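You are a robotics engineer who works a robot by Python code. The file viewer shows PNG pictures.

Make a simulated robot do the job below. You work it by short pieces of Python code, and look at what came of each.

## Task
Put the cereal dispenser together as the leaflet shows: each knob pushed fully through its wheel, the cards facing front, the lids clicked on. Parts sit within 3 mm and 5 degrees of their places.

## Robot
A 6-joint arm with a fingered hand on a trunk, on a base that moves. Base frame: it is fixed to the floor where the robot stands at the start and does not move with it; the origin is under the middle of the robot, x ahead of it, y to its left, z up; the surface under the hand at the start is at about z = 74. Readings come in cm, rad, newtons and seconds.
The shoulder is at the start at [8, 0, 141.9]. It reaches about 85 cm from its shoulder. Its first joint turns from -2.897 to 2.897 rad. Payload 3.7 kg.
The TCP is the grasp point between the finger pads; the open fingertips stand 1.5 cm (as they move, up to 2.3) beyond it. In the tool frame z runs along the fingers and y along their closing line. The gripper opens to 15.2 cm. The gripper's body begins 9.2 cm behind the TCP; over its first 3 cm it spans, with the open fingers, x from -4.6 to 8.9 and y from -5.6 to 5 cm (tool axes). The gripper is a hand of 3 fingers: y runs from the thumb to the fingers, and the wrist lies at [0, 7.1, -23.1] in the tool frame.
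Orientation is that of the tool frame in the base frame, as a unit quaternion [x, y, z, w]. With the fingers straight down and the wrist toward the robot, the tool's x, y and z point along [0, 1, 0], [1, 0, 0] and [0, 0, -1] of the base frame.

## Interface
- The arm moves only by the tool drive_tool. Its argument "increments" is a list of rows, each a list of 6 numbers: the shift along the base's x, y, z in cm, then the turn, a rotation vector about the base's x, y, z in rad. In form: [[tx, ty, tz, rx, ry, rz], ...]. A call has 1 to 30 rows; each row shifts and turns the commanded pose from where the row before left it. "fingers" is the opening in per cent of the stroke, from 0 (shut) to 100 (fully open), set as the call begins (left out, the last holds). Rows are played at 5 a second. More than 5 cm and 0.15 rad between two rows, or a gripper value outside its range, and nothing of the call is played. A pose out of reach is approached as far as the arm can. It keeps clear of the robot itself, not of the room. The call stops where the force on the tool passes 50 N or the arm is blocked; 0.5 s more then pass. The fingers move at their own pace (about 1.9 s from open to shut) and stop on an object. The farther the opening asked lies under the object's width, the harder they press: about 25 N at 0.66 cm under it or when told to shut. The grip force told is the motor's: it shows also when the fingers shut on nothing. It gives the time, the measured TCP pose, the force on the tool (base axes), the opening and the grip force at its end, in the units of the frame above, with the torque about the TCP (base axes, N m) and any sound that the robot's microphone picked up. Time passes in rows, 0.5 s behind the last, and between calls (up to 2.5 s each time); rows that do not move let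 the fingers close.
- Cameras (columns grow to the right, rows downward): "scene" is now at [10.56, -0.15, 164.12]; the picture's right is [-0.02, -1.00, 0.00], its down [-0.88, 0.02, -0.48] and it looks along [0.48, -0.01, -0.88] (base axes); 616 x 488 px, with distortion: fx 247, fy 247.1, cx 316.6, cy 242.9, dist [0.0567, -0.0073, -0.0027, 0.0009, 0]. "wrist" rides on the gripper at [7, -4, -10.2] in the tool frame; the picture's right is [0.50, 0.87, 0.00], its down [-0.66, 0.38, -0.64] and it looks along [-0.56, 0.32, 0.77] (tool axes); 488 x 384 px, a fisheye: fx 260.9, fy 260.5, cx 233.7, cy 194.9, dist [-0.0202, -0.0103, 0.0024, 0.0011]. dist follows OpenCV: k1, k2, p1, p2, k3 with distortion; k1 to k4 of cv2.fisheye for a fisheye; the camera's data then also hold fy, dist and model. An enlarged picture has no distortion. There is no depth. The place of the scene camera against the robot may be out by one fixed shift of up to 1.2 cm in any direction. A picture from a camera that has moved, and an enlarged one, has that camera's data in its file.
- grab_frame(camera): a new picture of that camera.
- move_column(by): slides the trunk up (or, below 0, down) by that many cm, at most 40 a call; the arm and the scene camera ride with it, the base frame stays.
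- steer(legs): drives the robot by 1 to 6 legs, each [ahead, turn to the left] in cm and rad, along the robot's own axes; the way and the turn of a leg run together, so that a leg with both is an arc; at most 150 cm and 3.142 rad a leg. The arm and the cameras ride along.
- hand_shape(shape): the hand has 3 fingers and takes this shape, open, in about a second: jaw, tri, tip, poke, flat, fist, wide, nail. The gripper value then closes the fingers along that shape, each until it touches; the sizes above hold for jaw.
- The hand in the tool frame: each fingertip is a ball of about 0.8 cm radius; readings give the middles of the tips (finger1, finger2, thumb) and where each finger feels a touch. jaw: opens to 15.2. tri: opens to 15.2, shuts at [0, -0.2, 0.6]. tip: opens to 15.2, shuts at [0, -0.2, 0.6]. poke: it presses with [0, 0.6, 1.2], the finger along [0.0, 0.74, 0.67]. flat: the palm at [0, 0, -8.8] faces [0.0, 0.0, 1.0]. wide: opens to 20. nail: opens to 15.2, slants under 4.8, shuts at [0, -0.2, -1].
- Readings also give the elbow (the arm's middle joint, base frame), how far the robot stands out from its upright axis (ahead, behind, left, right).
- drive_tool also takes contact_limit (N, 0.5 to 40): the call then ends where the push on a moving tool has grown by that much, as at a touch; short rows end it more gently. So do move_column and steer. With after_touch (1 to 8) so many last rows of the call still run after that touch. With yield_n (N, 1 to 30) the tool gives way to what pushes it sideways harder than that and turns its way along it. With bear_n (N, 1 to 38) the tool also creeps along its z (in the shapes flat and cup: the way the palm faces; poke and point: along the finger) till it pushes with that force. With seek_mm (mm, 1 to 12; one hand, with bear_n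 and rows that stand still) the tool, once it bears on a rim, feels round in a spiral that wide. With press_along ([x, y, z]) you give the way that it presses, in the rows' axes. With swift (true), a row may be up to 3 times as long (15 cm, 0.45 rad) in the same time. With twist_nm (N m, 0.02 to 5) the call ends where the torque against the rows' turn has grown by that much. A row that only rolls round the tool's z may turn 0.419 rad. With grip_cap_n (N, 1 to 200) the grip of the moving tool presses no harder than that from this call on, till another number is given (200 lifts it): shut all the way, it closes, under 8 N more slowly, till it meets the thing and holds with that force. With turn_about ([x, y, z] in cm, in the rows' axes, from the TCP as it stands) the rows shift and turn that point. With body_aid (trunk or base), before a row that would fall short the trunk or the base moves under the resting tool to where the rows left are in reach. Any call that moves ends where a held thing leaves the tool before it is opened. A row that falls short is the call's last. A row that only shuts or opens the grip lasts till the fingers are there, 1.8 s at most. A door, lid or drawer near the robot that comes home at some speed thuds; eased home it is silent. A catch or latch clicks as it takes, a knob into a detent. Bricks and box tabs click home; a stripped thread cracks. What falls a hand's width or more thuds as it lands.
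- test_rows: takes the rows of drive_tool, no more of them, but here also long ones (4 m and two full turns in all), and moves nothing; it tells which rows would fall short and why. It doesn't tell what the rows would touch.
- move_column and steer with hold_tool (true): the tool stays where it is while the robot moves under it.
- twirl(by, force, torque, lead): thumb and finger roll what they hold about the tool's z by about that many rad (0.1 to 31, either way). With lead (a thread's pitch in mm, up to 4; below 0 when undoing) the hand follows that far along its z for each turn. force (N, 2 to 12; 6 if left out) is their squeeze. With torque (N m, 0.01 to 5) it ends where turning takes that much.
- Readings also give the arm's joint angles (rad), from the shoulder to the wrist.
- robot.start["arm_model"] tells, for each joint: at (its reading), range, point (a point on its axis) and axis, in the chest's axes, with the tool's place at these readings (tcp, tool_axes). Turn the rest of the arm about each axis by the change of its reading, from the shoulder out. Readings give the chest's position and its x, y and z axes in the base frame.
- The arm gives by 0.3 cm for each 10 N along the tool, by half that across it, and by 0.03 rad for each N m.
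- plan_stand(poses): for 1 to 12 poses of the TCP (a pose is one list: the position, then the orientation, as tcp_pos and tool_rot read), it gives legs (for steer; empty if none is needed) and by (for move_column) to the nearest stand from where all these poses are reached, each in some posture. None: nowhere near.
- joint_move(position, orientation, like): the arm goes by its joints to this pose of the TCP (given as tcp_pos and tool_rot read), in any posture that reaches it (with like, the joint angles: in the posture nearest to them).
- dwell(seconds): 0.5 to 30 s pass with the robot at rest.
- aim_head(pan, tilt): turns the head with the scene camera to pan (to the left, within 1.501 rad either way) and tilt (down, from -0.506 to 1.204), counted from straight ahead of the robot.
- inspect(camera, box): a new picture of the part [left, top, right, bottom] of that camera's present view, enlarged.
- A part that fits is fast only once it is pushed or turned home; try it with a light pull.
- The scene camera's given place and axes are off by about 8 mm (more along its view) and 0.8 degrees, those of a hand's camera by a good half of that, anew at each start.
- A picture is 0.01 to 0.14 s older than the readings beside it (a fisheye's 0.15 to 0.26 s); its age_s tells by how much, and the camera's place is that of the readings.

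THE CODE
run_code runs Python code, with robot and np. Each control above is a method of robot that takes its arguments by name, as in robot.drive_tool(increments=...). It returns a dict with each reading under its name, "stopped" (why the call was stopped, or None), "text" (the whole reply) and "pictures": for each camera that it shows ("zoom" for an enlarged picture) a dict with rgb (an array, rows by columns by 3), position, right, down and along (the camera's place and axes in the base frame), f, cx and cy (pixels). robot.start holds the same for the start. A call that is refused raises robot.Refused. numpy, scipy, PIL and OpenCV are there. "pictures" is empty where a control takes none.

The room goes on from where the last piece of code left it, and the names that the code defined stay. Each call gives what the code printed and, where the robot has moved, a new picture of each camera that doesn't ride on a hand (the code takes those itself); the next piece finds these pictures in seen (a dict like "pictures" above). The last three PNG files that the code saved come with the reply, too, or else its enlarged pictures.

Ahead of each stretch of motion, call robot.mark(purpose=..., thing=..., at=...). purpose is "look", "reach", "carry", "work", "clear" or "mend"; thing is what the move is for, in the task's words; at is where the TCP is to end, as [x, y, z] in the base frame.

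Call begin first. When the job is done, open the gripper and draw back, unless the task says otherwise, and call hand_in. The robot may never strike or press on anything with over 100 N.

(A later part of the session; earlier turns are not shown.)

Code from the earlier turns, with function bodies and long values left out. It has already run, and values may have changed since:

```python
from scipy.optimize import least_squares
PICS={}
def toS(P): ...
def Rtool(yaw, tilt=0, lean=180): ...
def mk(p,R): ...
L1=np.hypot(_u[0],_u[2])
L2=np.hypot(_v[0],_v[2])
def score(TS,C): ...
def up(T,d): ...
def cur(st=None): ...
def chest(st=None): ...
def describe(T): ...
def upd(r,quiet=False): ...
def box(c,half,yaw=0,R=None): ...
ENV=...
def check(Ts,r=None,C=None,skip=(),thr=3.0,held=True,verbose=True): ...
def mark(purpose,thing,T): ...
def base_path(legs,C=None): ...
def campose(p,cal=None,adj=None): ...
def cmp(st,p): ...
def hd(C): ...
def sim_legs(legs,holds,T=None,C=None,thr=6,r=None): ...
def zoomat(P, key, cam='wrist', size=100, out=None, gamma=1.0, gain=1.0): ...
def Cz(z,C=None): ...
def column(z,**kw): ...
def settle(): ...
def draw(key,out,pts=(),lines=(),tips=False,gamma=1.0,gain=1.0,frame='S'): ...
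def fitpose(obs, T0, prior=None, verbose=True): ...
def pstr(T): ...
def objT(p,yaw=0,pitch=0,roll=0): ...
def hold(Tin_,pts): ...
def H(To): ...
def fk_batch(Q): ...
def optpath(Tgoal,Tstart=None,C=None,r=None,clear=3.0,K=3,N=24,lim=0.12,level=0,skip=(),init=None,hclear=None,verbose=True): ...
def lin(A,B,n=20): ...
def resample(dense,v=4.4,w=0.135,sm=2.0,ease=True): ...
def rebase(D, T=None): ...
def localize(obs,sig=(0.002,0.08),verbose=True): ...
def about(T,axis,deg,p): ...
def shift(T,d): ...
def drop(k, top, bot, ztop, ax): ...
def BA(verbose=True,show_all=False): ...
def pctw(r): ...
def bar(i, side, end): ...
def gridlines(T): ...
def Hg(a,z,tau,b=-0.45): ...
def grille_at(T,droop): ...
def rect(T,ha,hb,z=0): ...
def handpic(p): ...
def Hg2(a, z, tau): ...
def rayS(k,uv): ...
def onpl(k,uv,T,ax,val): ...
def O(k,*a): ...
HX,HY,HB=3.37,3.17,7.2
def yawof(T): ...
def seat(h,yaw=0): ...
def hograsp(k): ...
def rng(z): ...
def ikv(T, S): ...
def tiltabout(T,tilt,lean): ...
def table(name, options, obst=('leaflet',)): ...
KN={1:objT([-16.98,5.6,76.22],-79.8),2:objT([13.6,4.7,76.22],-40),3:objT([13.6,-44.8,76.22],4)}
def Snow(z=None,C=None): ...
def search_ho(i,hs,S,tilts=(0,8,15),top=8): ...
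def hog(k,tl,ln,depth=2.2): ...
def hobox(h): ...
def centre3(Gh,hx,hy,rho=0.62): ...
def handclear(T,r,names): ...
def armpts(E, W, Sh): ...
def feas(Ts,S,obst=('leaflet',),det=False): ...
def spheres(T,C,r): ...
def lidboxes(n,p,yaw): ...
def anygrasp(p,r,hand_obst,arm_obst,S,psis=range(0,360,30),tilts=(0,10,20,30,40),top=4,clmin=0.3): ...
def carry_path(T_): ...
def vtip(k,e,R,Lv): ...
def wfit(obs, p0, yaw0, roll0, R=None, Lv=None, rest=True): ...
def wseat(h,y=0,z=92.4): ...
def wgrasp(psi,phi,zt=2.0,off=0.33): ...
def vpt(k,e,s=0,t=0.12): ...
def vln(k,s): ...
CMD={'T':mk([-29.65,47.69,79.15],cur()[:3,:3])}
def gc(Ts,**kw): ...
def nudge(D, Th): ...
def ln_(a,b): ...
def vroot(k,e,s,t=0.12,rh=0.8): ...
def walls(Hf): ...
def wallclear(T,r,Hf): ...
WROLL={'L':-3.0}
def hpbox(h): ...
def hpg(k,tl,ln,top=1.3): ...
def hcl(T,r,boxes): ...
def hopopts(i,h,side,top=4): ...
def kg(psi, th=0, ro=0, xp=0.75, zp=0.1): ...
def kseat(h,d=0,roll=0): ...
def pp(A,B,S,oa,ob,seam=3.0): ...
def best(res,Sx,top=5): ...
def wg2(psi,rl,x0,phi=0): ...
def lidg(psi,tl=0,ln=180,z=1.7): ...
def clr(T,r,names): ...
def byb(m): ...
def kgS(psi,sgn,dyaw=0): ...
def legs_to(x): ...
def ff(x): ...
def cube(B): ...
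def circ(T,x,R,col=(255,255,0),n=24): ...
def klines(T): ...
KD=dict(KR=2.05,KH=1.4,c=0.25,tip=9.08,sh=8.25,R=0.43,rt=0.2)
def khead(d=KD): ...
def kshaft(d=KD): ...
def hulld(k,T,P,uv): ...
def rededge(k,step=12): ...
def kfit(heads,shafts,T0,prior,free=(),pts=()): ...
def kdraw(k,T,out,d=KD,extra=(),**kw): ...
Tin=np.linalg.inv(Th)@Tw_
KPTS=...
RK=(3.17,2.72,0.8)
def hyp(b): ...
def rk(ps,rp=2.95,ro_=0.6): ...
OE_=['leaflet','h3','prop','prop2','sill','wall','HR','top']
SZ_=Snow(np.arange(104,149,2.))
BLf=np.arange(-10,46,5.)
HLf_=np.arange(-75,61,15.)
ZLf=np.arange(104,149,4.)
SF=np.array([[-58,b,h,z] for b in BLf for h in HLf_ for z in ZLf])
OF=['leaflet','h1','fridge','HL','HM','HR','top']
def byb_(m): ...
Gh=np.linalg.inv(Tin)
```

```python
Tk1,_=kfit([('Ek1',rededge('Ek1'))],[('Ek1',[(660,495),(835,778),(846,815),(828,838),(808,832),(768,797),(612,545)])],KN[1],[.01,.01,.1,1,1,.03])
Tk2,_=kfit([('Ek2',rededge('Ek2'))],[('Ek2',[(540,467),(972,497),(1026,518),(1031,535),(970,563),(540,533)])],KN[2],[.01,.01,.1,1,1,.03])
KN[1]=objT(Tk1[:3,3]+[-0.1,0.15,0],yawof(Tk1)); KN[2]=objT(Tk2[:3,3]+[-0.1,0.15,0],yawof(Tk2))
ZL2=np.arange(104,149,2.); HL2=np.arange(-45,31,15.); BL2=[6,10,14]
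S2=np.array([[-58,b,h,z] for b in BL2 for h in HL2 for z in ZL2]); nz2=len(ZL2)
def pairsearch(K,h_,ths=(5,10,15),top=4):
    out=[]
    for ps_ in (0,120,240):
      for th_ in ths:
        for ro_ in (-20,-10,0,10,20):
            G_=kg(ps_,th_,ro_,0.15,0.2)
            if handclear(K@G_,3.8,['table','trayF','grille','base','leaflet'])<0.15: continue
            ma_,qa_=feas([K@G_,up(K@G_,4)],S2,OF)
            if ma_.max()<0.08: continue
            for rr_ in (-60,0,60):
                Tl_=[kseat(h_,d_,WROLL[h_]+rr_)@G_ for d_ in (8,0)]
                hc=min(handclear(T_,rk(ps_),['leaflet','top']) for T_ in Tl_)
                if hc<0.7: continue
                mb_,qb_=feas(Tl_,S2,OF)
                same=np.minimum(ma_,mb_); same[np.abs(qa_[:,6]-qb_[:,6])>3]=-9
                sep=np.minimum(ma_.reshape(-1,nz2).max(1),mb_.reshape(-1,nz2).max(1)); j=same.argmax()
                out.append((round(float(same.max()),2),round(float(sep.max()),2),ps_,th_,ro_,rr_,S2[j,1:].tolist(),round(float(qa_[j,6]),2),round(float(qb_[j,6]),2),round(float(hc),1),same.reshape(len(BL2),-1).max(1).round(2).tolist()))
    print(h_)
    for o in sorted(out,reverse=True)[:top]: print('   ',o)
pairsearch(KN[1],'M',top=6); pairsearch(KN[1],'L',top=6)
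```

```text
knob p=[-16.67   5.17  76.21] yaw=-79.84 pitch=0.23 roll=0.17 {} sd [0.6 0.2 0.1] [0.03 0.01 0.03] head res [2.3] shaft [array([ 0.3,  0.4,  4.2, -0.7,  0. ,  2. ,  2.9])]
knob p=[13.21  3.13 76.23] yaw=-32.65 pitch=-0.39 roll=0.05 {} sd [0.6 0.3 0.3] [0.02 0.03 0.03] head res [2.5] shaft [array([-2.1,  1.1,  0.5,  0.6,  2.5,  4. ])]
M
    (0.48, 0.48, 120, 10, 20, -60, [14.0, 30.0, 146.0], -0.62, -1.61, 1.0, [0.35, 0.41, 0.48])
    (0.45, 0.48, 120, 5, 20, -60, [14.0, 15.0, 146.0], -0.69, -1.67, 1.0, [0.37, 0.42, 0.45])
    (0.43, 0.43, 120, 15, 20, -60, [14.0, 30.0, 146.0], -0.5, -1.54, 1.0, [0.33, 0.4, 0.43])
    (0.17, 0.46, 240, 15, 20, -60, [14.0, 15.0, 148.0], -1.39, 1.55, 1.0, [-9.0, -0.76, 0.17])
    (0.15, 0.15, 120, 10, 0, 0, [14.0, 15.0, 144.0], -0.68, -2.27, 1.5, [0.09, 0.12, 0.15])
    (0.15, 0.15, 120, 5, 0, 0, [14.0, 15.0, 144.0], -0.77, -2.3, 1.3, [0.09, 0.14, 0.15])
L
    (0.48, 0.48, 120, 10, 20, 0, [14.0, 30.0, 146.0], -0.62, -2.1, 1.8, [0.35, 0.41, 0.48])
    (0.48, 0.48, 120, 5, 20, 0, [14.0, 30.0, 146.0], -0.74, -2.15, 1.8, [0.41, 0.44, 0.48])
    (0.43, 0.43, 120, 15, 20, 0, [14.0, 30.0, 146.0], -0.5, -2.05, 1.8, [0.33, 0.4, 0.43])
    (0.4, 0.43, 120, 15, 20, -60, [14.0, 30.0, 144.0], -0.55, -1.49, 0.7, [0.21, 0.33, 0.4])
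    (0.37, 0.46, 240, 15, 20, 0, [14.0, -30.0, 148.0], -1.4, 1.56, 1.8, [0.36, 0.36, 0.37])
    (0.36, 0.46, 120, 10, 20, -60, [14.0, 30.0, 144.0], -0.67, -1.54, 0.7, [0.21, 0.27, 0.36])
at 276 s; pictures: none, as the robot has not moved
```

```python
OK2=['HL','HM','HR','top','back','leaflet','h1','h2']
for b_ in (0,5,10,14):
  S_=np.array([[-58,b_,h,z] for h in np.arange(-30,31,7.5) for z in np.arange(110,135,1.)])
  for ps_ in (160,172,180,190,205):
    o=[]
    for tl_,zt_ in ((0,1.0),(3,1.0),(6,1.0),(6,0.5)):
        R_=Rtool(ps_,tl_,180); T_=mk(KN[2][:3,3]+[0,0,zt_]-0.6*R_[:,2],R_)
        m_,c_,q_=feas([T_],S_,OK2,det=True); mm_=np.minimum(m_,c_/15); j=mm_.argmax()
        o.append((tl_,zt_,round(float(m_[j]),2),round(float(c_[j]),1),S_[j,2:].tolist(),round(float(q_[j,6]),2),round(float(handclear(T_,3.4,['top','back','l1','l2'])),2)))
    print(b_,ps_,o)
```

```text
0 160 [(0, 1.0, 0.13, 1.8, [15.0, 118.0], -2.65, -0.2), (3, 1.0, 0.14, 2.0, [15.0, 121.0], -2.61, -0.44), (6, 1.0, 0.14, 2.0, [7.5, 124.0], -2.53, -0.67), (6, 0.5, 0.12, 1.6, [7.5, 124.0], -2.51, -0.67)]
0 172 [(0, 1.0, 0.13, 1.8, [0.0, 120.0], -2.87, 0.72), (3, 1.0, 0.12, 2.0, [7.5, 123.0], -2.87, 0.41), (6, 1.0, 0.13, 1.5, [-15.0, 124.0], -2.77, -0.19), (6, 0.5, 0.09, 1.1, [-30.0, 122.0], -2.72, -0.31)]
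0 180 [(0, 1.0, 0.03, 2.3, [-30.0, 119.0], -2.97, 0.97), (3, 1.0, 0.04, 1.9, [-30.0, 121.0], -2.96, 0.37), (6, 1.0, 0.06, 1.4, [-30.0, 123.0], -2.94, -0.22), (6, 0.5, 0.07, 0.9, [-30.0, 123.0], -2.93, -0.35)]
0 190 [(0, 1.0, 0.1, 1.8, [22.5, 119.0], 2.9, 0.55), (3, 1.0, 0.11, 1.8, [22.5, 122.0], 2.88, 0.31), (6, 1.0, 0.09, 1.4, [7.5, 125.0], 2.91, -0.17), (6, 0.5, 0.06, 0.9, [0.0, 124.0], 2.94, -0.29)]
0 205 [(0, 1.0, 0.12, 1.7, [0.0, 119.0], 2.62, -0.52), (3, 1.0, 0.12, 1.8, [0.0, 122.0], 2.58, -0.76), (6, 1.0, 0.11, 1.5, [-15.0, 124.0], 2.57, -0.99), (6, 0.5, 0.08, 1.0, [-30.0, 122.0], 2.62, -0.99)]
5 160 [(0, 1.0, 0.14, 2.1, [0.0, 119.0], -2.71, -0.2), (3, 1.0, 0.15, 2.2, [15.0, 121.0], -2.72, -0.44), (6, 1.0, 0.14, 2.1, [22.5, 123.0], -2.71, -0.67), (6, 0.5, 0.14, 1.7, [0.0, 124.0], -2.62, -0.67)]
5 172 [(0, 1.0, 0.1, 1.4, [-30.0, 117.0], -2.9, 0.72), (3, 1.0, 0.11, 2.0, [-22.5, 122.0], -2.89, 0.41), (6, 1.0, 0.12, 1.5, [-30.0, 123.0], -2.85, -0.19), (6, 0.5, 0.1, 1.1, [-30.0, 123.0], -2.84, -0.31)]
5 180 [(0, 1.0, 0.0, 2.5, [30.0, 120.0], 3.0, 0.97), (3, 1.0, 0.02, 2.0, [30.0, 123.0], 2.98, 0.37), (6, 1.0, 0.03, 1.4, [30.0, 125.0], 2.96, -0.22), (6, 0.5, 0.03, 0.9, [30.0, 124.0], 2.97, -0.35)]
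5 190 [(0, 1.0, 0.12, 1.9, [7.5, 120.0], 2.83, 0.55), (3, 1.0, 0.12, 1.8, [-7.5, 123.0], 2.85, 0.31), (6, 1.0, 0.12, 1.4, [-22.5, 124.0], 2.89, -0.17), (6, 0.5, 0.09, 0.9, [-30.0, 123.0], 2.91, -0.29)]
5 205 [(0, 1.0, 0.11, 1.6, [7.5, 118.0], 2.51, -0.52), (3, 1.0, 0.12, 1.7, [7.5, 121.0], 2.46, -0.76), (6, 1.0, 0.11, 1.5, [-15.0, 124.0], 2.45, -0.99), (6, 0.5, 0.1, 1.0, [-22.5, 123.0], 2.48, -0.99)]
10 160 [(0, 1.0, 0.14, 2.0, [-15.0, 118.0], -2.77, -0.2), (3, 1.0, 0.15, 2.2, [-15.0, 121.0], -2.74, -0.44), (6, 1.0, 0.14, 2.1, [-7.5, 124.0], -2.73, -0.67), (6, 0.5, 0.12, 1.7, [-22.5, 123.0], -2.67, -0.67)]
10 172 [(0, 1.0, 0.01, 2.5, [-30.0, 120.0], -2.99, 0.72), (3, 1.0, 0.03, 2.2, [-30.0, 123.0], -2.98, 0.41), (6, 1.0, 0.04, 1.5, [-30.0, 125.0], -2.96, -0.19), (6, 0.5, 0.03, 1.1, [-30.0, 124.0], -2.97, -0.31)]
10 180 [(0, 1.0, 0.08, 1.7, [30.0, 115.0], 2.92, 0.97), (3, 1.0, 0.1, 1.6, [30.0, 118.0], 2.9, 0.37), (6, 1.0, 0.09, 1.4, [15.0, 123.0], 2.91, -0.22), (6, 0.5, 0.06, 0.9, [0.0, 125.0], 2.94, -0.35)]
10 190 [(0, 1.0, 0.12, 1.7, [0.0, 119.0], 2.75, 0.55), (3, 1.0, 0.12, 1.8, [-7.5, 122.0], 2.74, 0.31), (6, 1.0, 0.12, 1.4, [-30.0, 123.0], 2.78, -0.17), (6, 0.5, 0.1, 0.9, [-30.0, 123.0], 2.77, -0.29)]
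10 205 [(0, 1.0, 0.1, 1.5, [-15.0, 117.0], 2.48, -0.52), (3, 1.0, 0.11, 1.7, [0.0, 120.0], 2.39, -0.76), (6, 1.0, 0.1, 1.5, [-15.0, 123.0], 2.35, -0.99), (6, 0.5, 0.07, 1.0, [-30.0, 122.0], 2.38, -0.99)]
14 160 [(0, 1.0, 0.12, 1.8, [-7.5, 118.0], -2.87, -0.2), (3, 1.0, 0.13, 2.0, [-22.5, 120.0], -2.81, -0.44), (6, 1.0, 0.14, 1.9, [-15.0, 123.0], -2.81, -0.67), (6, 0.5, 0.12, 1.6, [-15.0, 123.0], -2.8, -0.67)]
14 172 [(0, 1.0, -0.0, 3.0, [30.0, 116.0], 3.0, 0.72), (3, 1.0, 0.01, 2.2, [30.0, 119.0], 2.99, 0.41), (6, 1.0, 0.03, 1.5, [30.0, 121.0], 2.97, -0.19), (6, 0.5, 0.03, 1.1, [30.0, 121.0], 2.97, -0.31)]
14 180 [(0, 1.0, 0.11, 1.9, [7.5, 117.0], 2.89, 0.97), (3, 1.0, 0.12, 1.8, [0.0, 121.0], 2.88, 0.37), (6, 1.0, 0.1, 1.4, [-15.0, 124.0], 2.9, -0.22), (6, 0.5, 0.06, 0.9, [-22.5, 122.0], 2.94, -0.35)]
14 190 [(0, 1.0, 0.11, 1.6, [0.0, 117.0], 2.68, 0.55), (3, 1.0, 0.12, 1.6, [0.0, 120.0], 2.64, 0.31), (6, 1.0, 0.11, 1.4, [-30.0, 122.0], 2.69, -0.17), (6, 0.5, 0.09, 0.9, [-30.0, 122.0], 2.68, -0.29)]
14 205 [(0, 1.0, 0.09, 1.3, [-15.0, 115.0], 2.42, -0.52), (3, 1.0, 0.1, 1.4, [-22.5, 118.0], 2.38, -0.76), (6, 1.0, 0.1, 1.4, [-22.5, 121.0], 2.32, -0.99), (6, 0.5, 0.08, 1.0, [0.0, 121.0], 2.23, -0.99)]
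at 276 s; pictures: none, as the robot has not moved
```

```python
C0_=chest(); C1_=Cz(144,C0_); Tup_=up(CMD['T'],144-C0_[2,3])
def legs_to(x): return [[0,x[0]],[x[1],x[2]],[x[3],0],[x[4],x[5]]]
def ff(x):
    P_=base_path(legs_to(x),C1_); Pe=P_[-1]; XY=np.array([c[:2,3] for c in P_])
    dleg=np.linalg.norm(XY-[-33.5,-52.6],axis=1)
    return np.r_[(Pe[:2,3]-[-58.2,12.5])*10,(hd(Pe)-8)*2,np.maximum(35.5-dleg,0)*5,np.maximum(XY[10:20,1]+83.2,0)*(XY[10:20,0]>-30)*5,np.maximum(XY[20:,0]+58.2,0)*5,np.maximum(-97-XY[:,1],0)*.5,0.02*x[1],0.02*x[3],0.02*x[4],x[0],x[2]*.5,x[5]*.5]
s_=least_squares(ff,[2.6,90,-2.2,55,18,-1.4]); print(s_.x.round(2),s_.cost)
LEGS=[[float(a),float(b)] for a,b in legs_to(s_.x)]
for c_ in base_path(LEGS,C1_)[9::2]: print(c_[:2,3].round(1),round(hd(c_)),end=' | ')
print()
for qq in ([0.2,0.15,2.05,-0.2,-1.8,0.3],[0.2,0.2,1.9,-0.2,-1.75,0.3],[0.2,0.25,1.85,-0.2,-1.8,0.3]):
    R_,t_,_=fk_batch(np.array([qq],float)); Tq=C1_@mk(t_[0],R_[0]); print(qq,describe(Tq),round(np.hypot(*t_[0][:2]),1))
    Te,Ce=sim_legs(LEGS,[0]*4,T=Tq,C=C1_,thr=10,r=RK)
```

```text
[ 2.55 82.82 -1.76 32.79 55.24 -1.79] 6.249275580644465
[ -2.3 -83.1] -148 | [-17.6 -89.1] -169 | [-34.1 -89.5] 171 | [-49.7 -84.2] 151 | [-62.6 -73.8] 131 | [-71.1 -59.6] 111 | [-73.4 -53.5] 111 | [-75.7 -47.4] 111 | [-78.1 -41.2] 111 | [-80.4 -35.1] 111 | [-82.7 -29. ] 111 | [-84.7 -18.2] 90 | [-82.8  -7.3] 70 | [-77.2   2.1] 49 | [-68.6   9. ] 29 | [-58.2  12.5] 8 | 
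[0.2, 0.15, 2.05, -0.2, -1.8, 0.3] p=[ 35.55 -41.4  107.24] psi=32.5 tilt=65.1 lean=-150 56.3
Traceback (most recent call last):
  File "code240", line 14, in <module>
    Te,Ce=sim_legs(LEGS,[0]*4,T=Tq,C=C1_,thr=10,r=RK)
          ~~~~~~~~^^^^^^^^^^^^^^^^^^^^^^^^^^^^^^^^^^^
  File "code36", line 8, in sim_legs
    check(Ts,C=Cs,thr=thr,r=r); print('end',describe(T),C[:3,3],hd(C)); return T,C
    ~~~~~^^^^^^^^^^^^^^^^^^^^^
  File "code20", line 65, in check
    S,N=spheres(T,Ci,r[i] if np.ndim(r) else r)
                     ~^^^
IndexError: tuple index out of range
at 276 s; pictures: none, as the robot has not moved
```

```python
def ff(x):
    P_=base_path(legs_to(x),C1_); Pe=P_[-1]; XY=np.array([c[:2,3] for c in P_])
    dleg=np.linalg.norm(XY-[-33.5,-52.6],axis=1)
    return np.r_[(Pe[:2,3]-[-58.3,12.5])*10,(hd(Pe)-8)*2,np.maximum(35.5-dleg,0)*5,np.maximum(XY[10:20,1]+83.2,0)*(XY[10:20,0]>-30)*5,np.maximum(XY[20:,0]+58.3,0)*5,np.maximum(-97-XY[:,1],0)*.5,np.maximum(-71-XY[:,0],0)*1,0.02*x[1],0.02*x[3],0.02*x[4],x[0],x[2]*.5,x[5]*.5]
s_=least_squares(ff,[2.6,90,-2.2,55,18,-1.4]); print(s_.x.round(2),s_.cost)
LEGS=[[float(a),float(b)] for a,b in legs_to(s_.x)]
for c_ in base_path(LEGS,C1_)[9::2]: print(c_[:2,3].round(1),round(hd(c_)),end=' | ')
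print()
for qq in ([-0.15,0.15,2.05,-0.2,-1.8,0.3],[-0.15,0.1,2.15,-0.2,-1.8,0.3]):
    R_,t_,_=fk_batch(np.array([qq],float)); Tq=C1_@mk(t_[0],R_[0]); print(qq,describe(Tq),round(np.hypot(*t_[0][:2]),1))
    Te,Ce=sim_legs(LEGS,[0]*4,T=Tq,C=C1_,thr=10,r=2.9)
Ttr=Tq
D_=optpath(Ttr,Tstart=Tup_,C=C1_,r=2.9,clear=4); Ts_=resample(D_); check(Ts_,C=C1_,r=2.9,thr=6)
for T_ in Ts_: print(describe(T_))
check(lin(CMD['T'],Tup_,6),C=[Cz(z,C0_) for z in np.linspace(C0_[2,3],144,7)],r=2.9,thr=3)
```

```text
[ 2.61 95.12 -2.18 45.05 21.1  -1.43] 6.567441370458507
[ -2.3 -83.1] -145 | [-19.8 -90.3] -170 | [-38.7 -89.4] 165 | [-55.4 -80.6] 140 | [-66.9 -65.6] 115 | [-71.  -47.2] 90 | [-71.  -38.2] 90 | [-71.  -29.1] 90 | [-71.  -20.1] 90 | [-71.  -11.1] 90 | [-71.   -2.1] 90 | [-70.4   2.1] 74 | [-68.7   5.9] 57 | [-65.9   9.1] 41 | [-62.3  11.3] 24 | [-58.3  12.5] 8 | 
[-0.15, 0.15, 2.05, -0.2, -1.8, 0.3] p=[ 21.67 -31.67 107.24] psi=52.6 tilt=65.1 lean=-130 56.7
n=40 min margin 0.21 at 19 q=[-0.15  0.15  0.    2.05 -0.2  -1.8   0.3 ] maxjump 0.00 end q=[-0.15  0.15  0.    2.05 -0.2  -1.8   0.3 ] clear: {'leaflet': (2.52, 'fing2', 2), 'leaflet*': (6.05, 'held', 2), 'HL': (9.89, 'fing2', 39)}
end p=[ -2.14  20.22 107.24] psi=-4.6 tilt=65.1 lean=173 [-58.3  12.5 144. ] 8.002369380673624
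[-0.15, 0.1, 2.15, -0.2, -1.8, 0.3] p=[ 21.24 -33.15 108.84] psi=51.9 tilt=67.7 lean=-129 55.2
n=40 min margin 0.21 at 36 q=[-0.15  0.1   0.    2.15 -0.2  -1.8   0.3 ] maxjump 0.00 end q=[-0.15  0.1   0.    2.15 -0.2  -1.8   0.3 ] clear: {'leaflet': (3.29, 'fing2', 2), 'leaflet*': (7.49, 'held', 2)}
end p=[ -3.62  19.78 108.84] psi=-5.3 tilt=67.7 lean=174 [-58.3  12.5 144. ] 8.002369380673624
n=11 min margin 0.14 at 5 q=[-0.066  0.019  0.     2.08   0.147 -1.864  0.654] maxjump 0.09 end q=[-0.15  0.1   0.    2.15 -0.2  -1.8   0.3 ] clear: {'sill*': (4.7, 'held', 0), 'h3': (5.23, 'fing2', 0)}
p=[ 13.13 -44.28  89.76] psi=5.6 tilt=24.6 lean=-118
p=[ 14.17 -43.04  91.65] psi=10.3 tilt=28.8 lean=-123
p=[ 15.17 -41.8   93.59] psi=15.0 tilt=33.4 lean=-127
p=[ 16.14 -40.56  95.6 ] psi=19.7 tilt=38.2 lean=-129
p=[ 17.08 -39.32  97.66] psi=24.6 tilt=43.2 lean=-131
p=[ 17.98 -38.08  99.79] psi=29.6 tilt=48.2 lean=-131
p=[ 18.85 -36.84 101.97] psi=34.8 tilt=53.2 lean=-131
p=[ 19.68 -35.61 104.21] psi=40.2 tilt=58.1 lean=-131
p=[ 20.48 -34.38 106.5 ] psi=45.9 tilt=62.9 lean=-130
p=[ 21.01 -33.52 108.13] psi=50.0 tilt=66.3 lean=-130
p=[ 21.24 -33.15 108.84] psi=51.9 tilt=67.7 lean=-129
n=7 min margin 0.21 at 2 q=[ 0.147 -0.075  0.     1.832  0.632 -1.795  0.95 ] maxjump 0.00 end q=[ 0.147 -0.075  0.     1.832  0.632 -1.795  0.95 ] clear: {'table': (0.47, 'fing1', 0), 'table*': (0.11, 'held', 0), 'h3': (2.36, 'cam', 0), 'l3': (2.62, 'fing0', 0)}
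at 276 s; pictures: none, as the robot has not moved
```

```python
C1_=Cz(145,C0_); dz_=145-C0_[2,3]; Tup_=up(CMD['T'],dz_)
R_,t_,_=fk_batch(np.array([[-0.15,0.14,2.15,-0.2,-1.8,0.3]],float)); Ttr=C1_@mk(t_[0],R_[0]); print(describe(Ttr))
Tpre_k=kseat('R',8.3,-57)@Gh
mark('carry','knob for the right wheel',Tpre_k)
res=column(145); CMD['T']=Tup_
assert not res['stopped']
D_=optpath(Ttr,Tstart=CMD['T'],r=2.9,clear=4); Ts_=resample(D_); m_,j_,o_=check(Ts_,r=2.9,thr=6)
assert m_>0.08
res=gc(Ts_,hold=1)
Tk_=cur()@Tin
zoomat((Tk_@[3,0,0,1])[:3],'k3e',size=170,out='a.png'); kdraw('k3e',handpic(PICS['k3e'])@Tin,'a.png')
```

```text
p=[ 21.62 -31.84 111.73] psi=51.2 tilt=69.8 lean=-129
t=278.3 p=[ 12.23 -45.19  89.56] psi=2.8 tilt=22.1 lean=-112 F=[ 0.  -0.1 -0.8] M=[-0.02  0.03  0.01] w=2.27 g=15.1 stop=None
   q [0.147, -0.077, 0.0, 1.833, 0.635, -1.796, 0.951] base [ -2.4 -83.1 145. ] 65.2 tips [[2.73, 1.53, 0.51], [-2.37, 1.32, 0.51], [-0.01, -0.39, 0.35]] ['touch: [[2.16, 1.53, 0.57], [-1.94, 1.35, 0.58], [-0.07, 0.13, 0.52]]', 'stops so far: 2']
n=11 min margin 0.14 at 5 q=[-0.067  0.04   0.     2.089  0.146 -1.869  0.659] maxjump 0.09 end q=[-0.147  0.142  0.     2.15  -0.199 -1.801  0.298] clear: {'sill*': (5.13, 'held', 0), 'h3': (5.63, 'fing2', 0)}
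t=281.2 p=[ 21.44 -31.86 111.55] psi=51.1 tilt=69.8 lean=-129 F=[-0.5 -1.1 -0.4] M=[0.02 0.03 0.01] w=2.15 g=15.5 stop=None
   q [-0.152, 0.138, 0.0, 2.152, -0.199, -1.798, 0.304] base [ -2.4 -83.1 145. ] 65.2 tips [[2.73, 1.53, 0.51], [-2.37, 1.32, 0.51], [-0.01, -0.39, 0.35]] ['touch: [[2.1, 1.52, 0.58], [-1.84, 1.37, 0.75], [-0.01, 0.17, 0.62]]', "joints allow a turn about the tool's z of: [2.443, -4.712]", 'stops so far: 2']
   meas-cmd [-0.18 -0.02 -0.18] [ 0.1   0.11 -0.01]
at 281 s; pictures: scene, a.png
```

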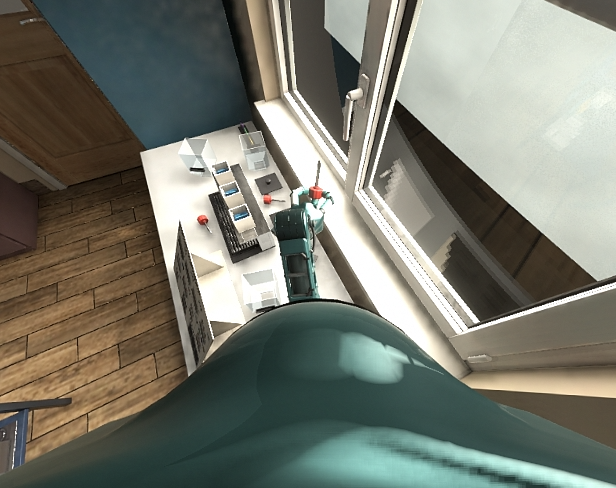

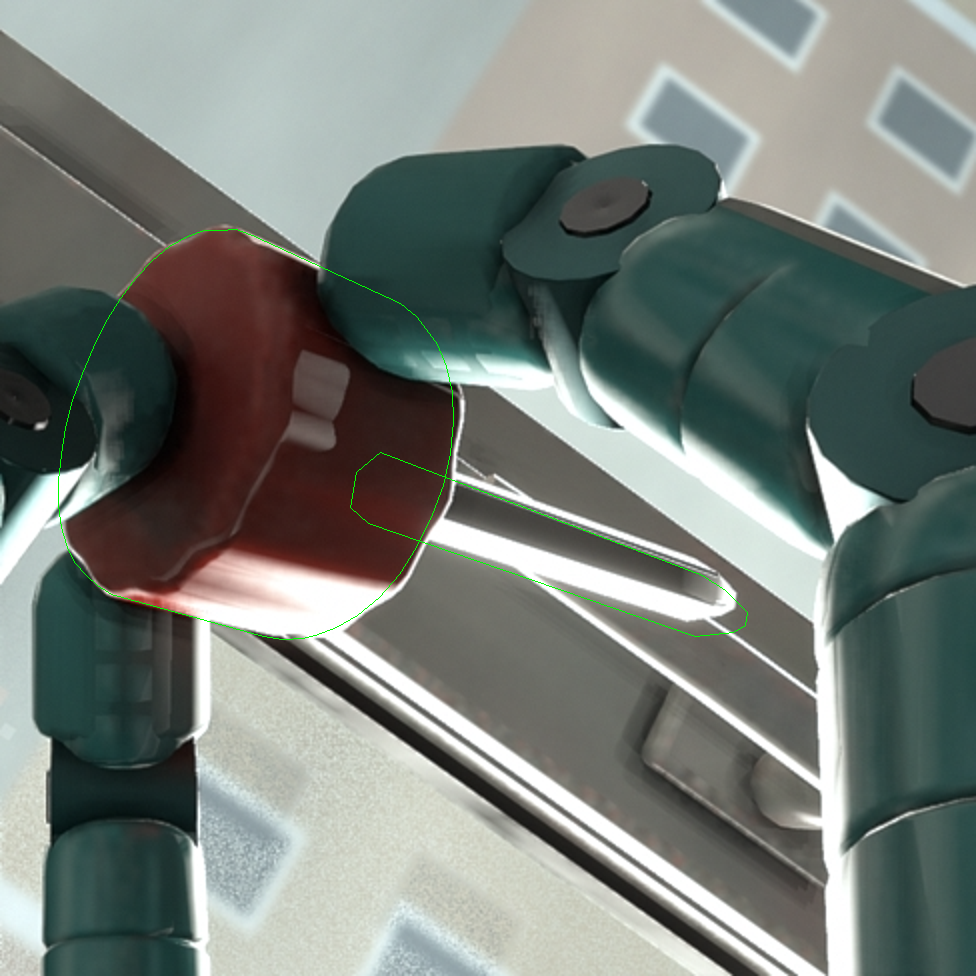

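```python
Te,Ce=sim_legs(LEGS,[0]*4,thr=10,r=2.9)
res=upd(robot.steer(legs=LEGS)); CMD['T']=cur()
zoomat((cur()@Tin@[3,0,0,1])[:3],'k3f',size=170,out='a.png'); kdraw('k3f',handpic(PICS['k3f'])@Tin,'a.png')
```

```text
n=40 min margin 0.21 at 8 q=[-0.152  0.137  0.     2.149 -0.199 -1.795  0.304] maxjump 0.00 end q=[-0.152  0.137  0.     2.149 -0.199 -1.795  0.304] clear: {'leaflet': (5.94, 'fing2', 2)}
end p=[ -2.46  20.22 111.55] psi=-6.1 tilt=69.8 lean=174 [-58.395  12.479 144.95 ] 8.006185289504923
t=303.1 p=[ -6.27  34.54 111.69] psi=10.1 tilt=69.9 lean=-170 F=[ 0.2 -0.2 -0.5] M=[ 0.02  0.04 -0.03] w=2.11 g=15.1 stop=stopped in leg 4: the robot was blocked (the scanner: something stands in the base's way); the commanded pose is now the measured one
   q [-0.152, 0.138, 0.0, 2.152, -0.199, -1.798, 0.305] base [-57.7  11.3 145. ] 24.5 tips [[2.62, 1.52, 0.49], [-2.36, 1.39, 0.54], [-0.01, -0.39, 0.35]] ['touch: [[2.09, 1.55, 0.58], [-1.8, 1.26, 0.72], [-0.08, 0.13, 0.53]]', 'stops so far: 3', "stopped in leg 4: the robot was blocked (the scanner: something stands in the base's way); the commanded pose is now the measured one"]
at 303 s; pictures: scene, a.png
```

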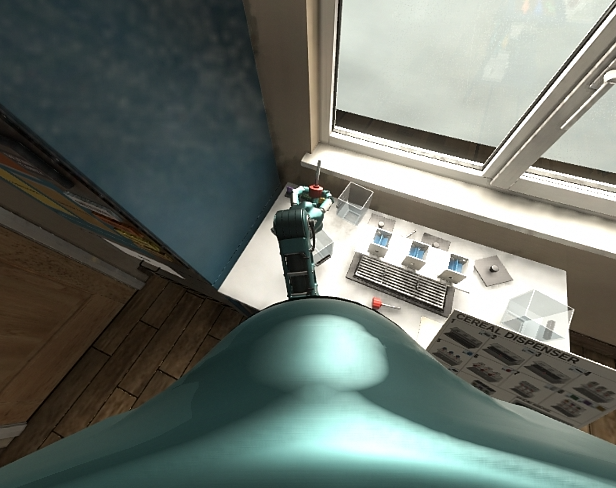

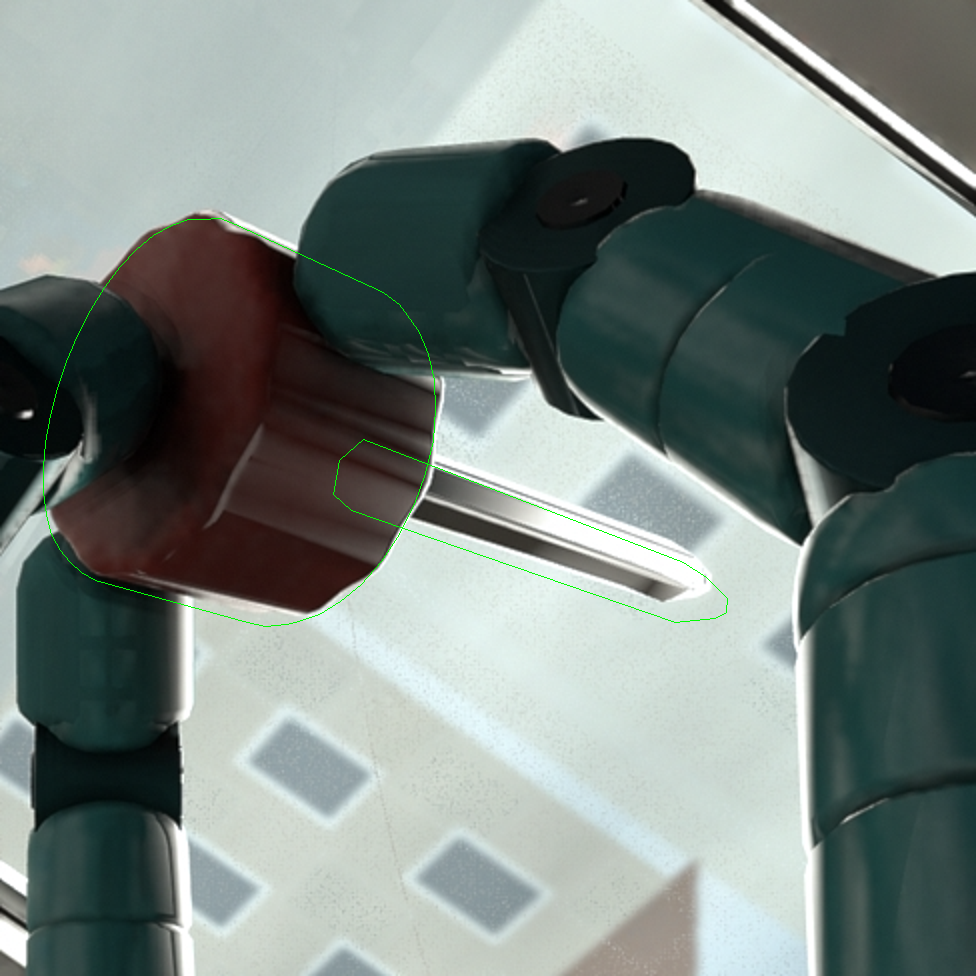

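```python
Th=handpic(PICS['k3f'])
hp_=[(100,283),(150,232),(205,212),(265,230),(443,385),(438,450),(410,520),(378,570),(315,612),(200,594),(100,574),(60,535)]
Tw_,_=kfit([('k3f',np.array(hp_,float))],[('k3f',[(440,461),(560,503),(686,546),(711,574),(706,592),(667,602),(540,560),(412,518)])],Th@Tin,[.005,.15,.05,.2,.2,.2])
Tin2_=np.linalg.inv(Th)@Tw_; print(pstr(np.linalg.inv(Tin)@Tin2_),describe(np.linalg.inv(Tin2_)))
zoomat((Tw_@[3,0,0,1])[:3],'k3g',cam='scene',size=70,out='b.png'); kdraw('k3g',Tw_,'b.png')
kdraw('k3f',Tw_,'a.png')
zoomat([-3,-0.4,91],'F1h',cam='scene',size=110,out='c.png',gamma=1.3)
ls=[]
for h_ in 'LMR':
    ls+=rect(seat(h_),HX,HY); c_=[(seat(h_)@[-HX,y,-4.11+z,1])[:3] for y,z in ((.5,.5),(.5,-.5),(-.5,-.5),(-.5,.5))]; ls+=[(c_[i],c_[(i+1)%4]) for i in range(4)]
draw('F1h','c.png',lines=ls,gamma=1.3)
```

```text
knob p=[ -4.96  34.82 112.78] yaw=9.15 pitch=-57.29 roll=-18.96 {} sd [0.3 0.3 0.2] [0.05 0.02 0.06] head res [1.2] shaft [array([-3.7, -1.9,  4.4, -0. , -0.7,  1.5, -0.7, -1.1])]
p=[ 0.02  0.09 -0.  ] yaw=0.39 pitch=2.61 roll=-0.02 p=[-1.7  -0.31  0.48] psi=-1.6 tilt=23.5 lean=-123
at 303 s; pictures: b.png, a.png, c.png
```

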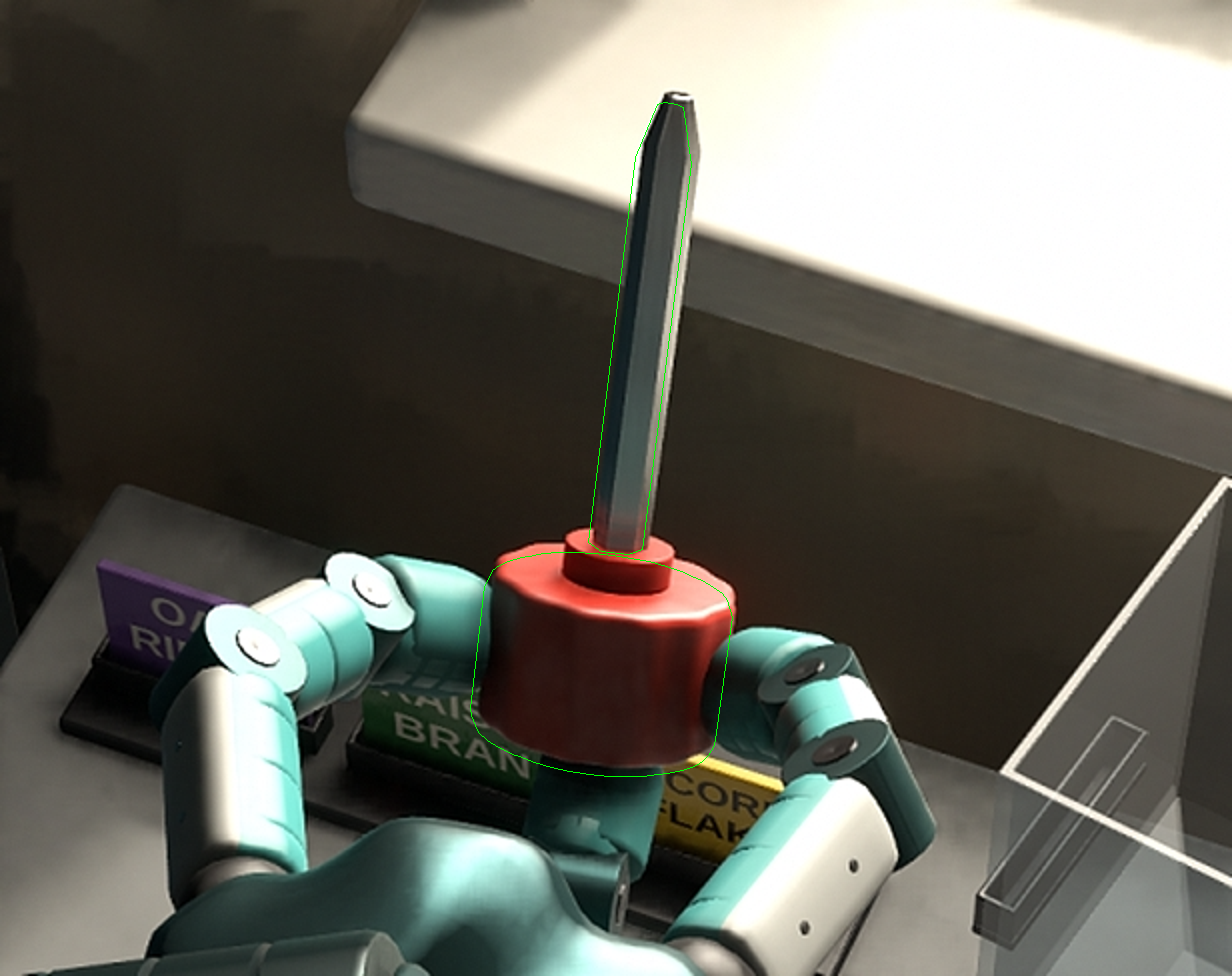

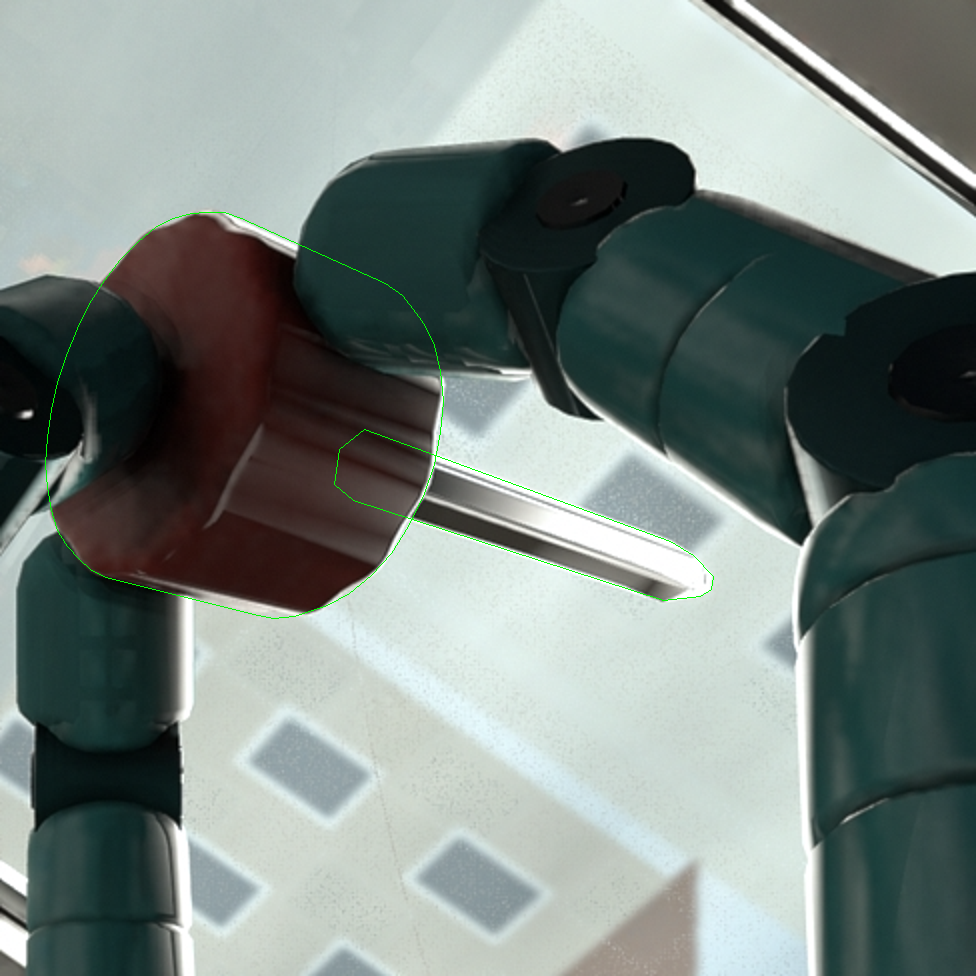

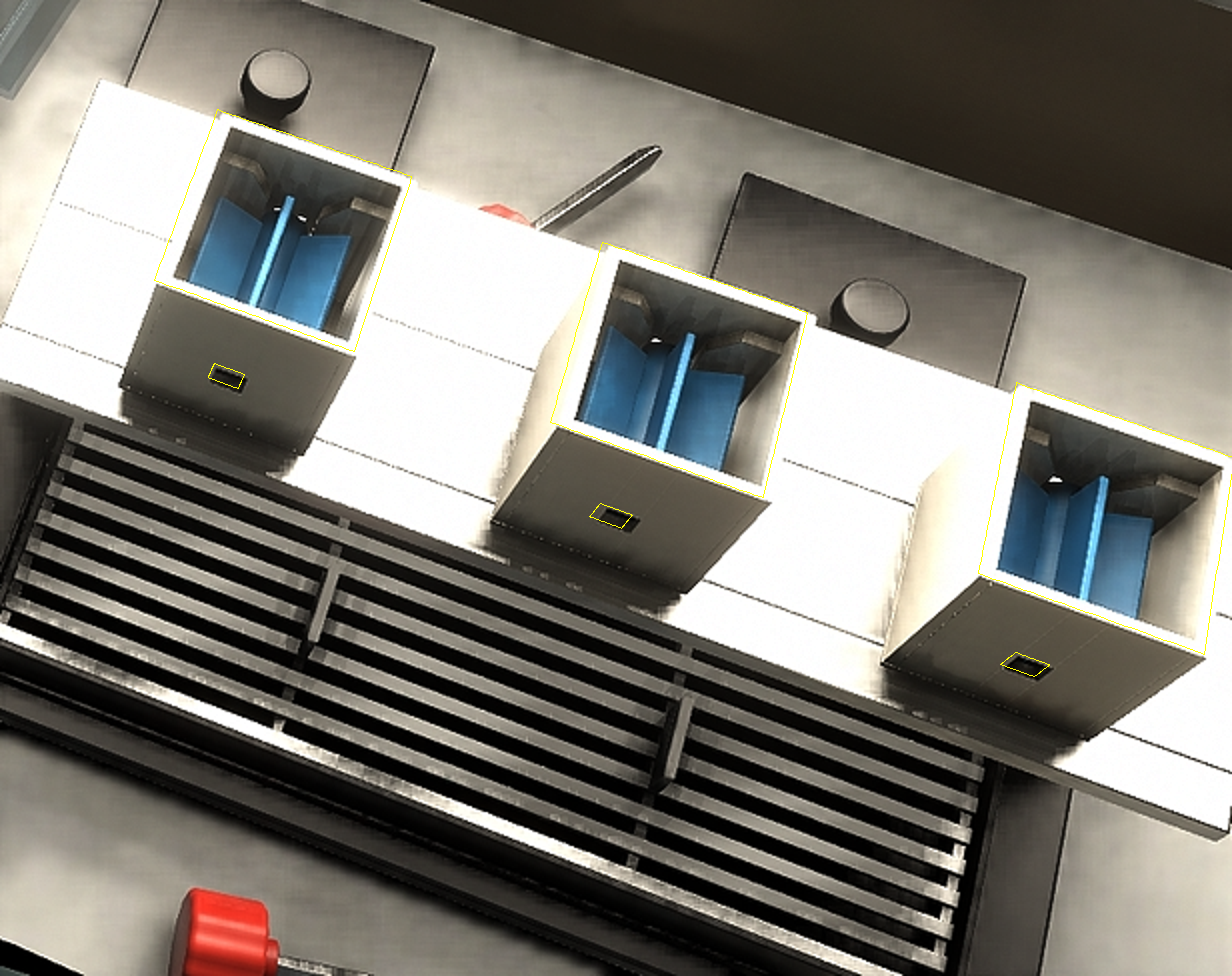

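```python
Tin=Tin2_; hold(Tin,KPTS); Gh=np.linalg.inv(Tin)
def hexl(T,cols=((255,0,0),(255,255,0),(0,255,0),(0,255,255),(0,0,255),(255,0,255))): return [((T@[2.2,KD['R']*np.sin(t),KD['R']*np.cos(t),1])[:3],(T@[4.5,KD['R']*np.sin(t),KD['R']*np.cos(t),1])[:3],cols[i]) for i,t in enumerate(np.arange(6)*np.pi/3)]
zoomat((Tw_@[4.5,0,0,1])[:3],'k3h',cam='scene',size=40,out='b.png')
Ts_k,_=kfit([],[('k3g',[(595,530),(641,155),(664,97),(679,91),(693,97),(700,152),(654,535)])],Tw_,[.001,.002,.02,.3,.3,.3])
draw('k3h','b.png',lines=[l for i,l in enumerate(hexl(Ts_k)) if i in (0,1,2,5)],gamma=0.8)
SZ_=Snow(np.arange(136,149,1.))
for rr_ in (-55,-60,-65,-70):
    Tl_=[kseat('R',d_,rr_)@Gh for d_ in (7.8,4,0)]
    m_,c_,q_=feas(Tl_,SZ_,OF,det=True)
    print(rr_,m_.round(2),[clr(T_,RK,['leaflet','HM','top','HR']) for T_ in Tl_])
Tc=np.linalg.inv(Ts_k)@[*toS(campose(PICS['k3h'])[1]),1]; print('camera angle round shaft',np.degrees(np.arctan2(Tc[1],Tc[2])))
```

```text
knob p=[ -4.83  34.75 112.95] yaw=8.87 pitch=-57.34 roll=-18.73 {} sd [0.1 0.1 0.3] [0.06 0.15 0.26] head res [] shaft [array([ 0.9,  1.6, -0.1, -0.1,  0.9,  0.1,  4.1])]
-55 [-0.08 -0.06 -0.03 -0.01  0.02  0.05  0.07  0.1   0.13  0.16  0.17  0.11  0.05] [{'leaflet': (0.2, 'fing2', 6)}, {}, {'top': (1.14, 'fing0', 0), 'HR': (0.75, 'fing1', 2)}]
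-60 [-0.05 -0.02 -0.    0.02  0.05  0.07  0.1   0.13  0.15  0.18  0.13  0.07  0.  ] [{'leaflet': (0.52, 'fing2', 6)}, {}, {'top': (0.95, 'fing0', 0), 'HR': (0.75, 'fing1', 2)}]
-65 [-0.02  0.01  0.03  0.05  0.07  0.1   0.12  0.15  0.18  0.13  0.07  0.   -0.06] [{'leaflet': (0.69, 'fing2', 5)}, {}, {'HM': (1.47, 'fing0', 5), 'top': (0.78, 'fing0', 0), 'HR': (0.75, 'fing1', 2)}]
-70 [ 0.01  0.03  0.05  0.08  0.1   0.12  0.14  0.17  0.12  0.05 -0.01 -0.08 -0.15] [{'leaflet': (0.79, 'fing2', 5)}, {}, {'HM': (1.49, 'fing0', 5), 'top': (0.56, 'fing0', 2), 'HR': (0.75, 'fing1', 2)}]
camera angle round shaft -29.015892466293927
at 303 s; pictures: b.png
```

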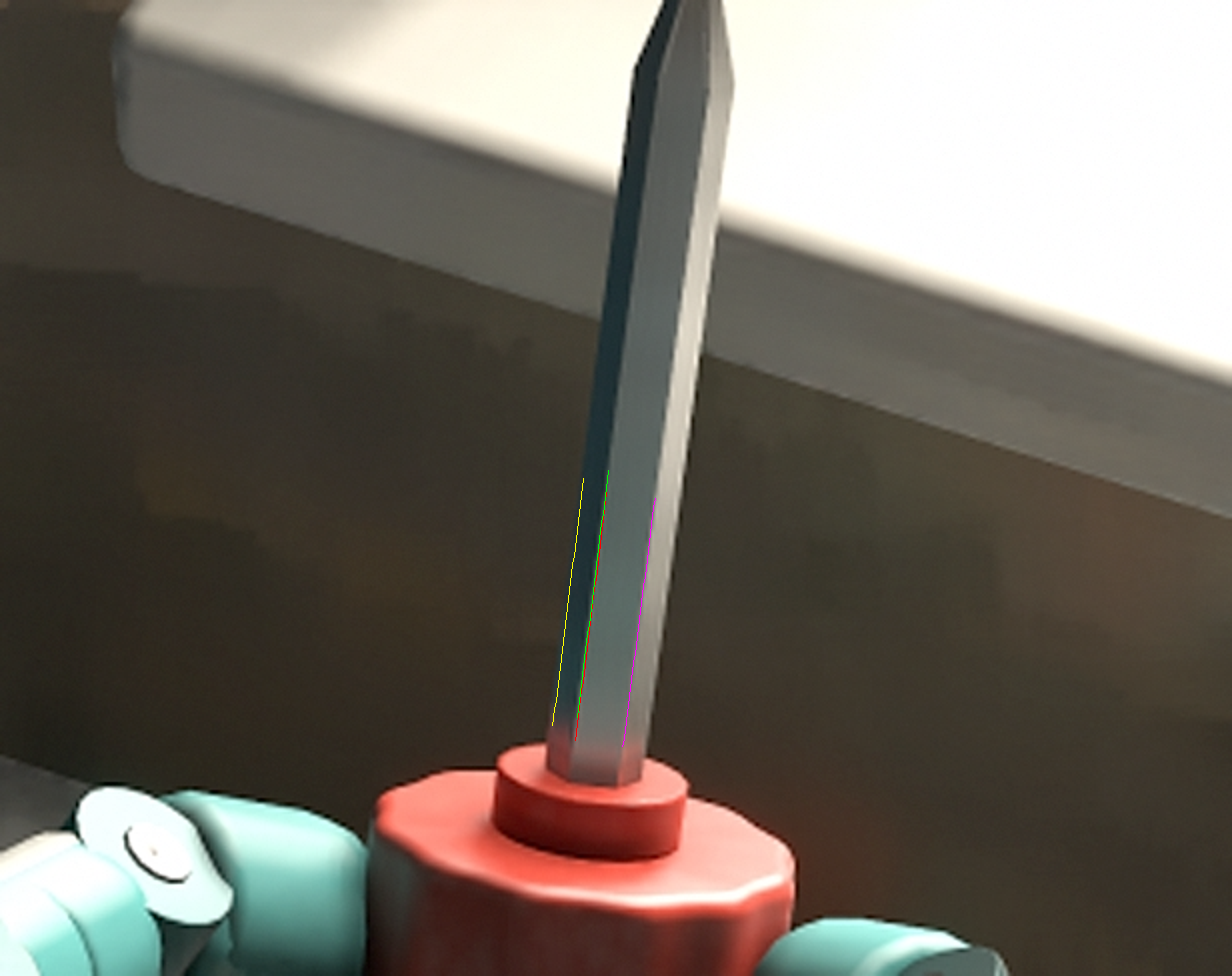

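```python
HOLE={'L':(-0.27,12.0),'M':(-0.3,-0.5),'R':(-0.3,-12.92)}
ENV['k1']=box(KN[1][:3,3],[1.3,2.1,2.1],yawof(KN[1])); ENV['k2']=box(KN[2][:3,3],[1.3,2.1,2.1],yawof(KN[2]))
Tpre_k=shift(kseat('R',7.9,-63)@Gh,[0,1.2,0])
Tmid=shift(kseat('R',8.8,-60)@Gh,[0,8,2.0])
D_=optpath(Tmid,Tstart=CMD['T'],r=2.9,clear=4)
D_=D_+lin(Tmid,Tpre_k,20)[1:]
Ts_=resample(D_,sm=4); check(Ts_,r=2.95,thr=4)
for T_ in Ts_: print(describe(T_),round(score(T_,chest())[0],2),clr(T_,RK,['leaflet']))
```

```text
n=15 min margin -0.04 at 10 q=[ 0.483  0.056  0.     1.736 -0.707 -2.052 -0.158] maxjump 0.19 end q=[ 0.679  0.268  0.     1.253 -0.819 -1.838 -0.162] clear: {'HM*': (2.43, 'held', 11), 'top*': (2.72, 'held', 14), 'leaflet': (0.69, 'fing2', 14), 'HR*': (0.91, 'held', 14)}
p=[ -6.78  32.41 110.62] psi=9.7 tilt=67.4 lean=-172 0.16 {}
p=[ -7.6   28.94 108.69] psi=9.2 tilt=63.3 lean=-177 0.1 {}
p=[ -8.4   25.51 106.67] psi=8.9 tilt=59.4 lean=179 0.05 {}
p=[ -9.24  22.1  104.65] psi=8.7 tilt=55.8 lean=173 0.01 {}
p=[-10.19  18.65 102.74] psi=8.4 tilt=52.6 lean=168 -0.01 {}
p=[-11.34  15.14 101.07] psi=8.1 tilt=50.0 lean=161 -0.03 {}
p=[-12.73  11.61  99.66] psi=7.5 tilt=48.0 lean=155 -0.04 {}
p=[-14.31   8.08  98.43] psi=6.8 tilt=46.3 lean=148 -0.04 {}
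p=[-15.89   4.57  97.18] psi=5.9 tilt=44.8 lean=140 -0.04 {}
p=[-17.06   1.2   95.77] psi=5.2 tilt=43.4 lean=131 -0.04 {}
p=[-17.27  -1.74  94.29] psi=4.8 tilt=42.3 lean=121 -0.04 {}
p=[-16.53  -4.42  92.99] psi=4.9 tilt=42.0 lean=113 -0.02 {}
p=[-15.66  -7.61  91.84] psi=5.2 tilt=42.9 lean=109 0.05 {}
p=[-15.26 -10.26  91.04] psi=5.3 tilt=44.0 lean=108 0.13 {}
p=[-15.11 -11.42  90.7 ] psi=5.4 tilt=44.5 lean=108 0.17 {'leaflet': (1.03, 'fing2', 5)}
at 303 s; pictures: none, as the robot has not moved
```

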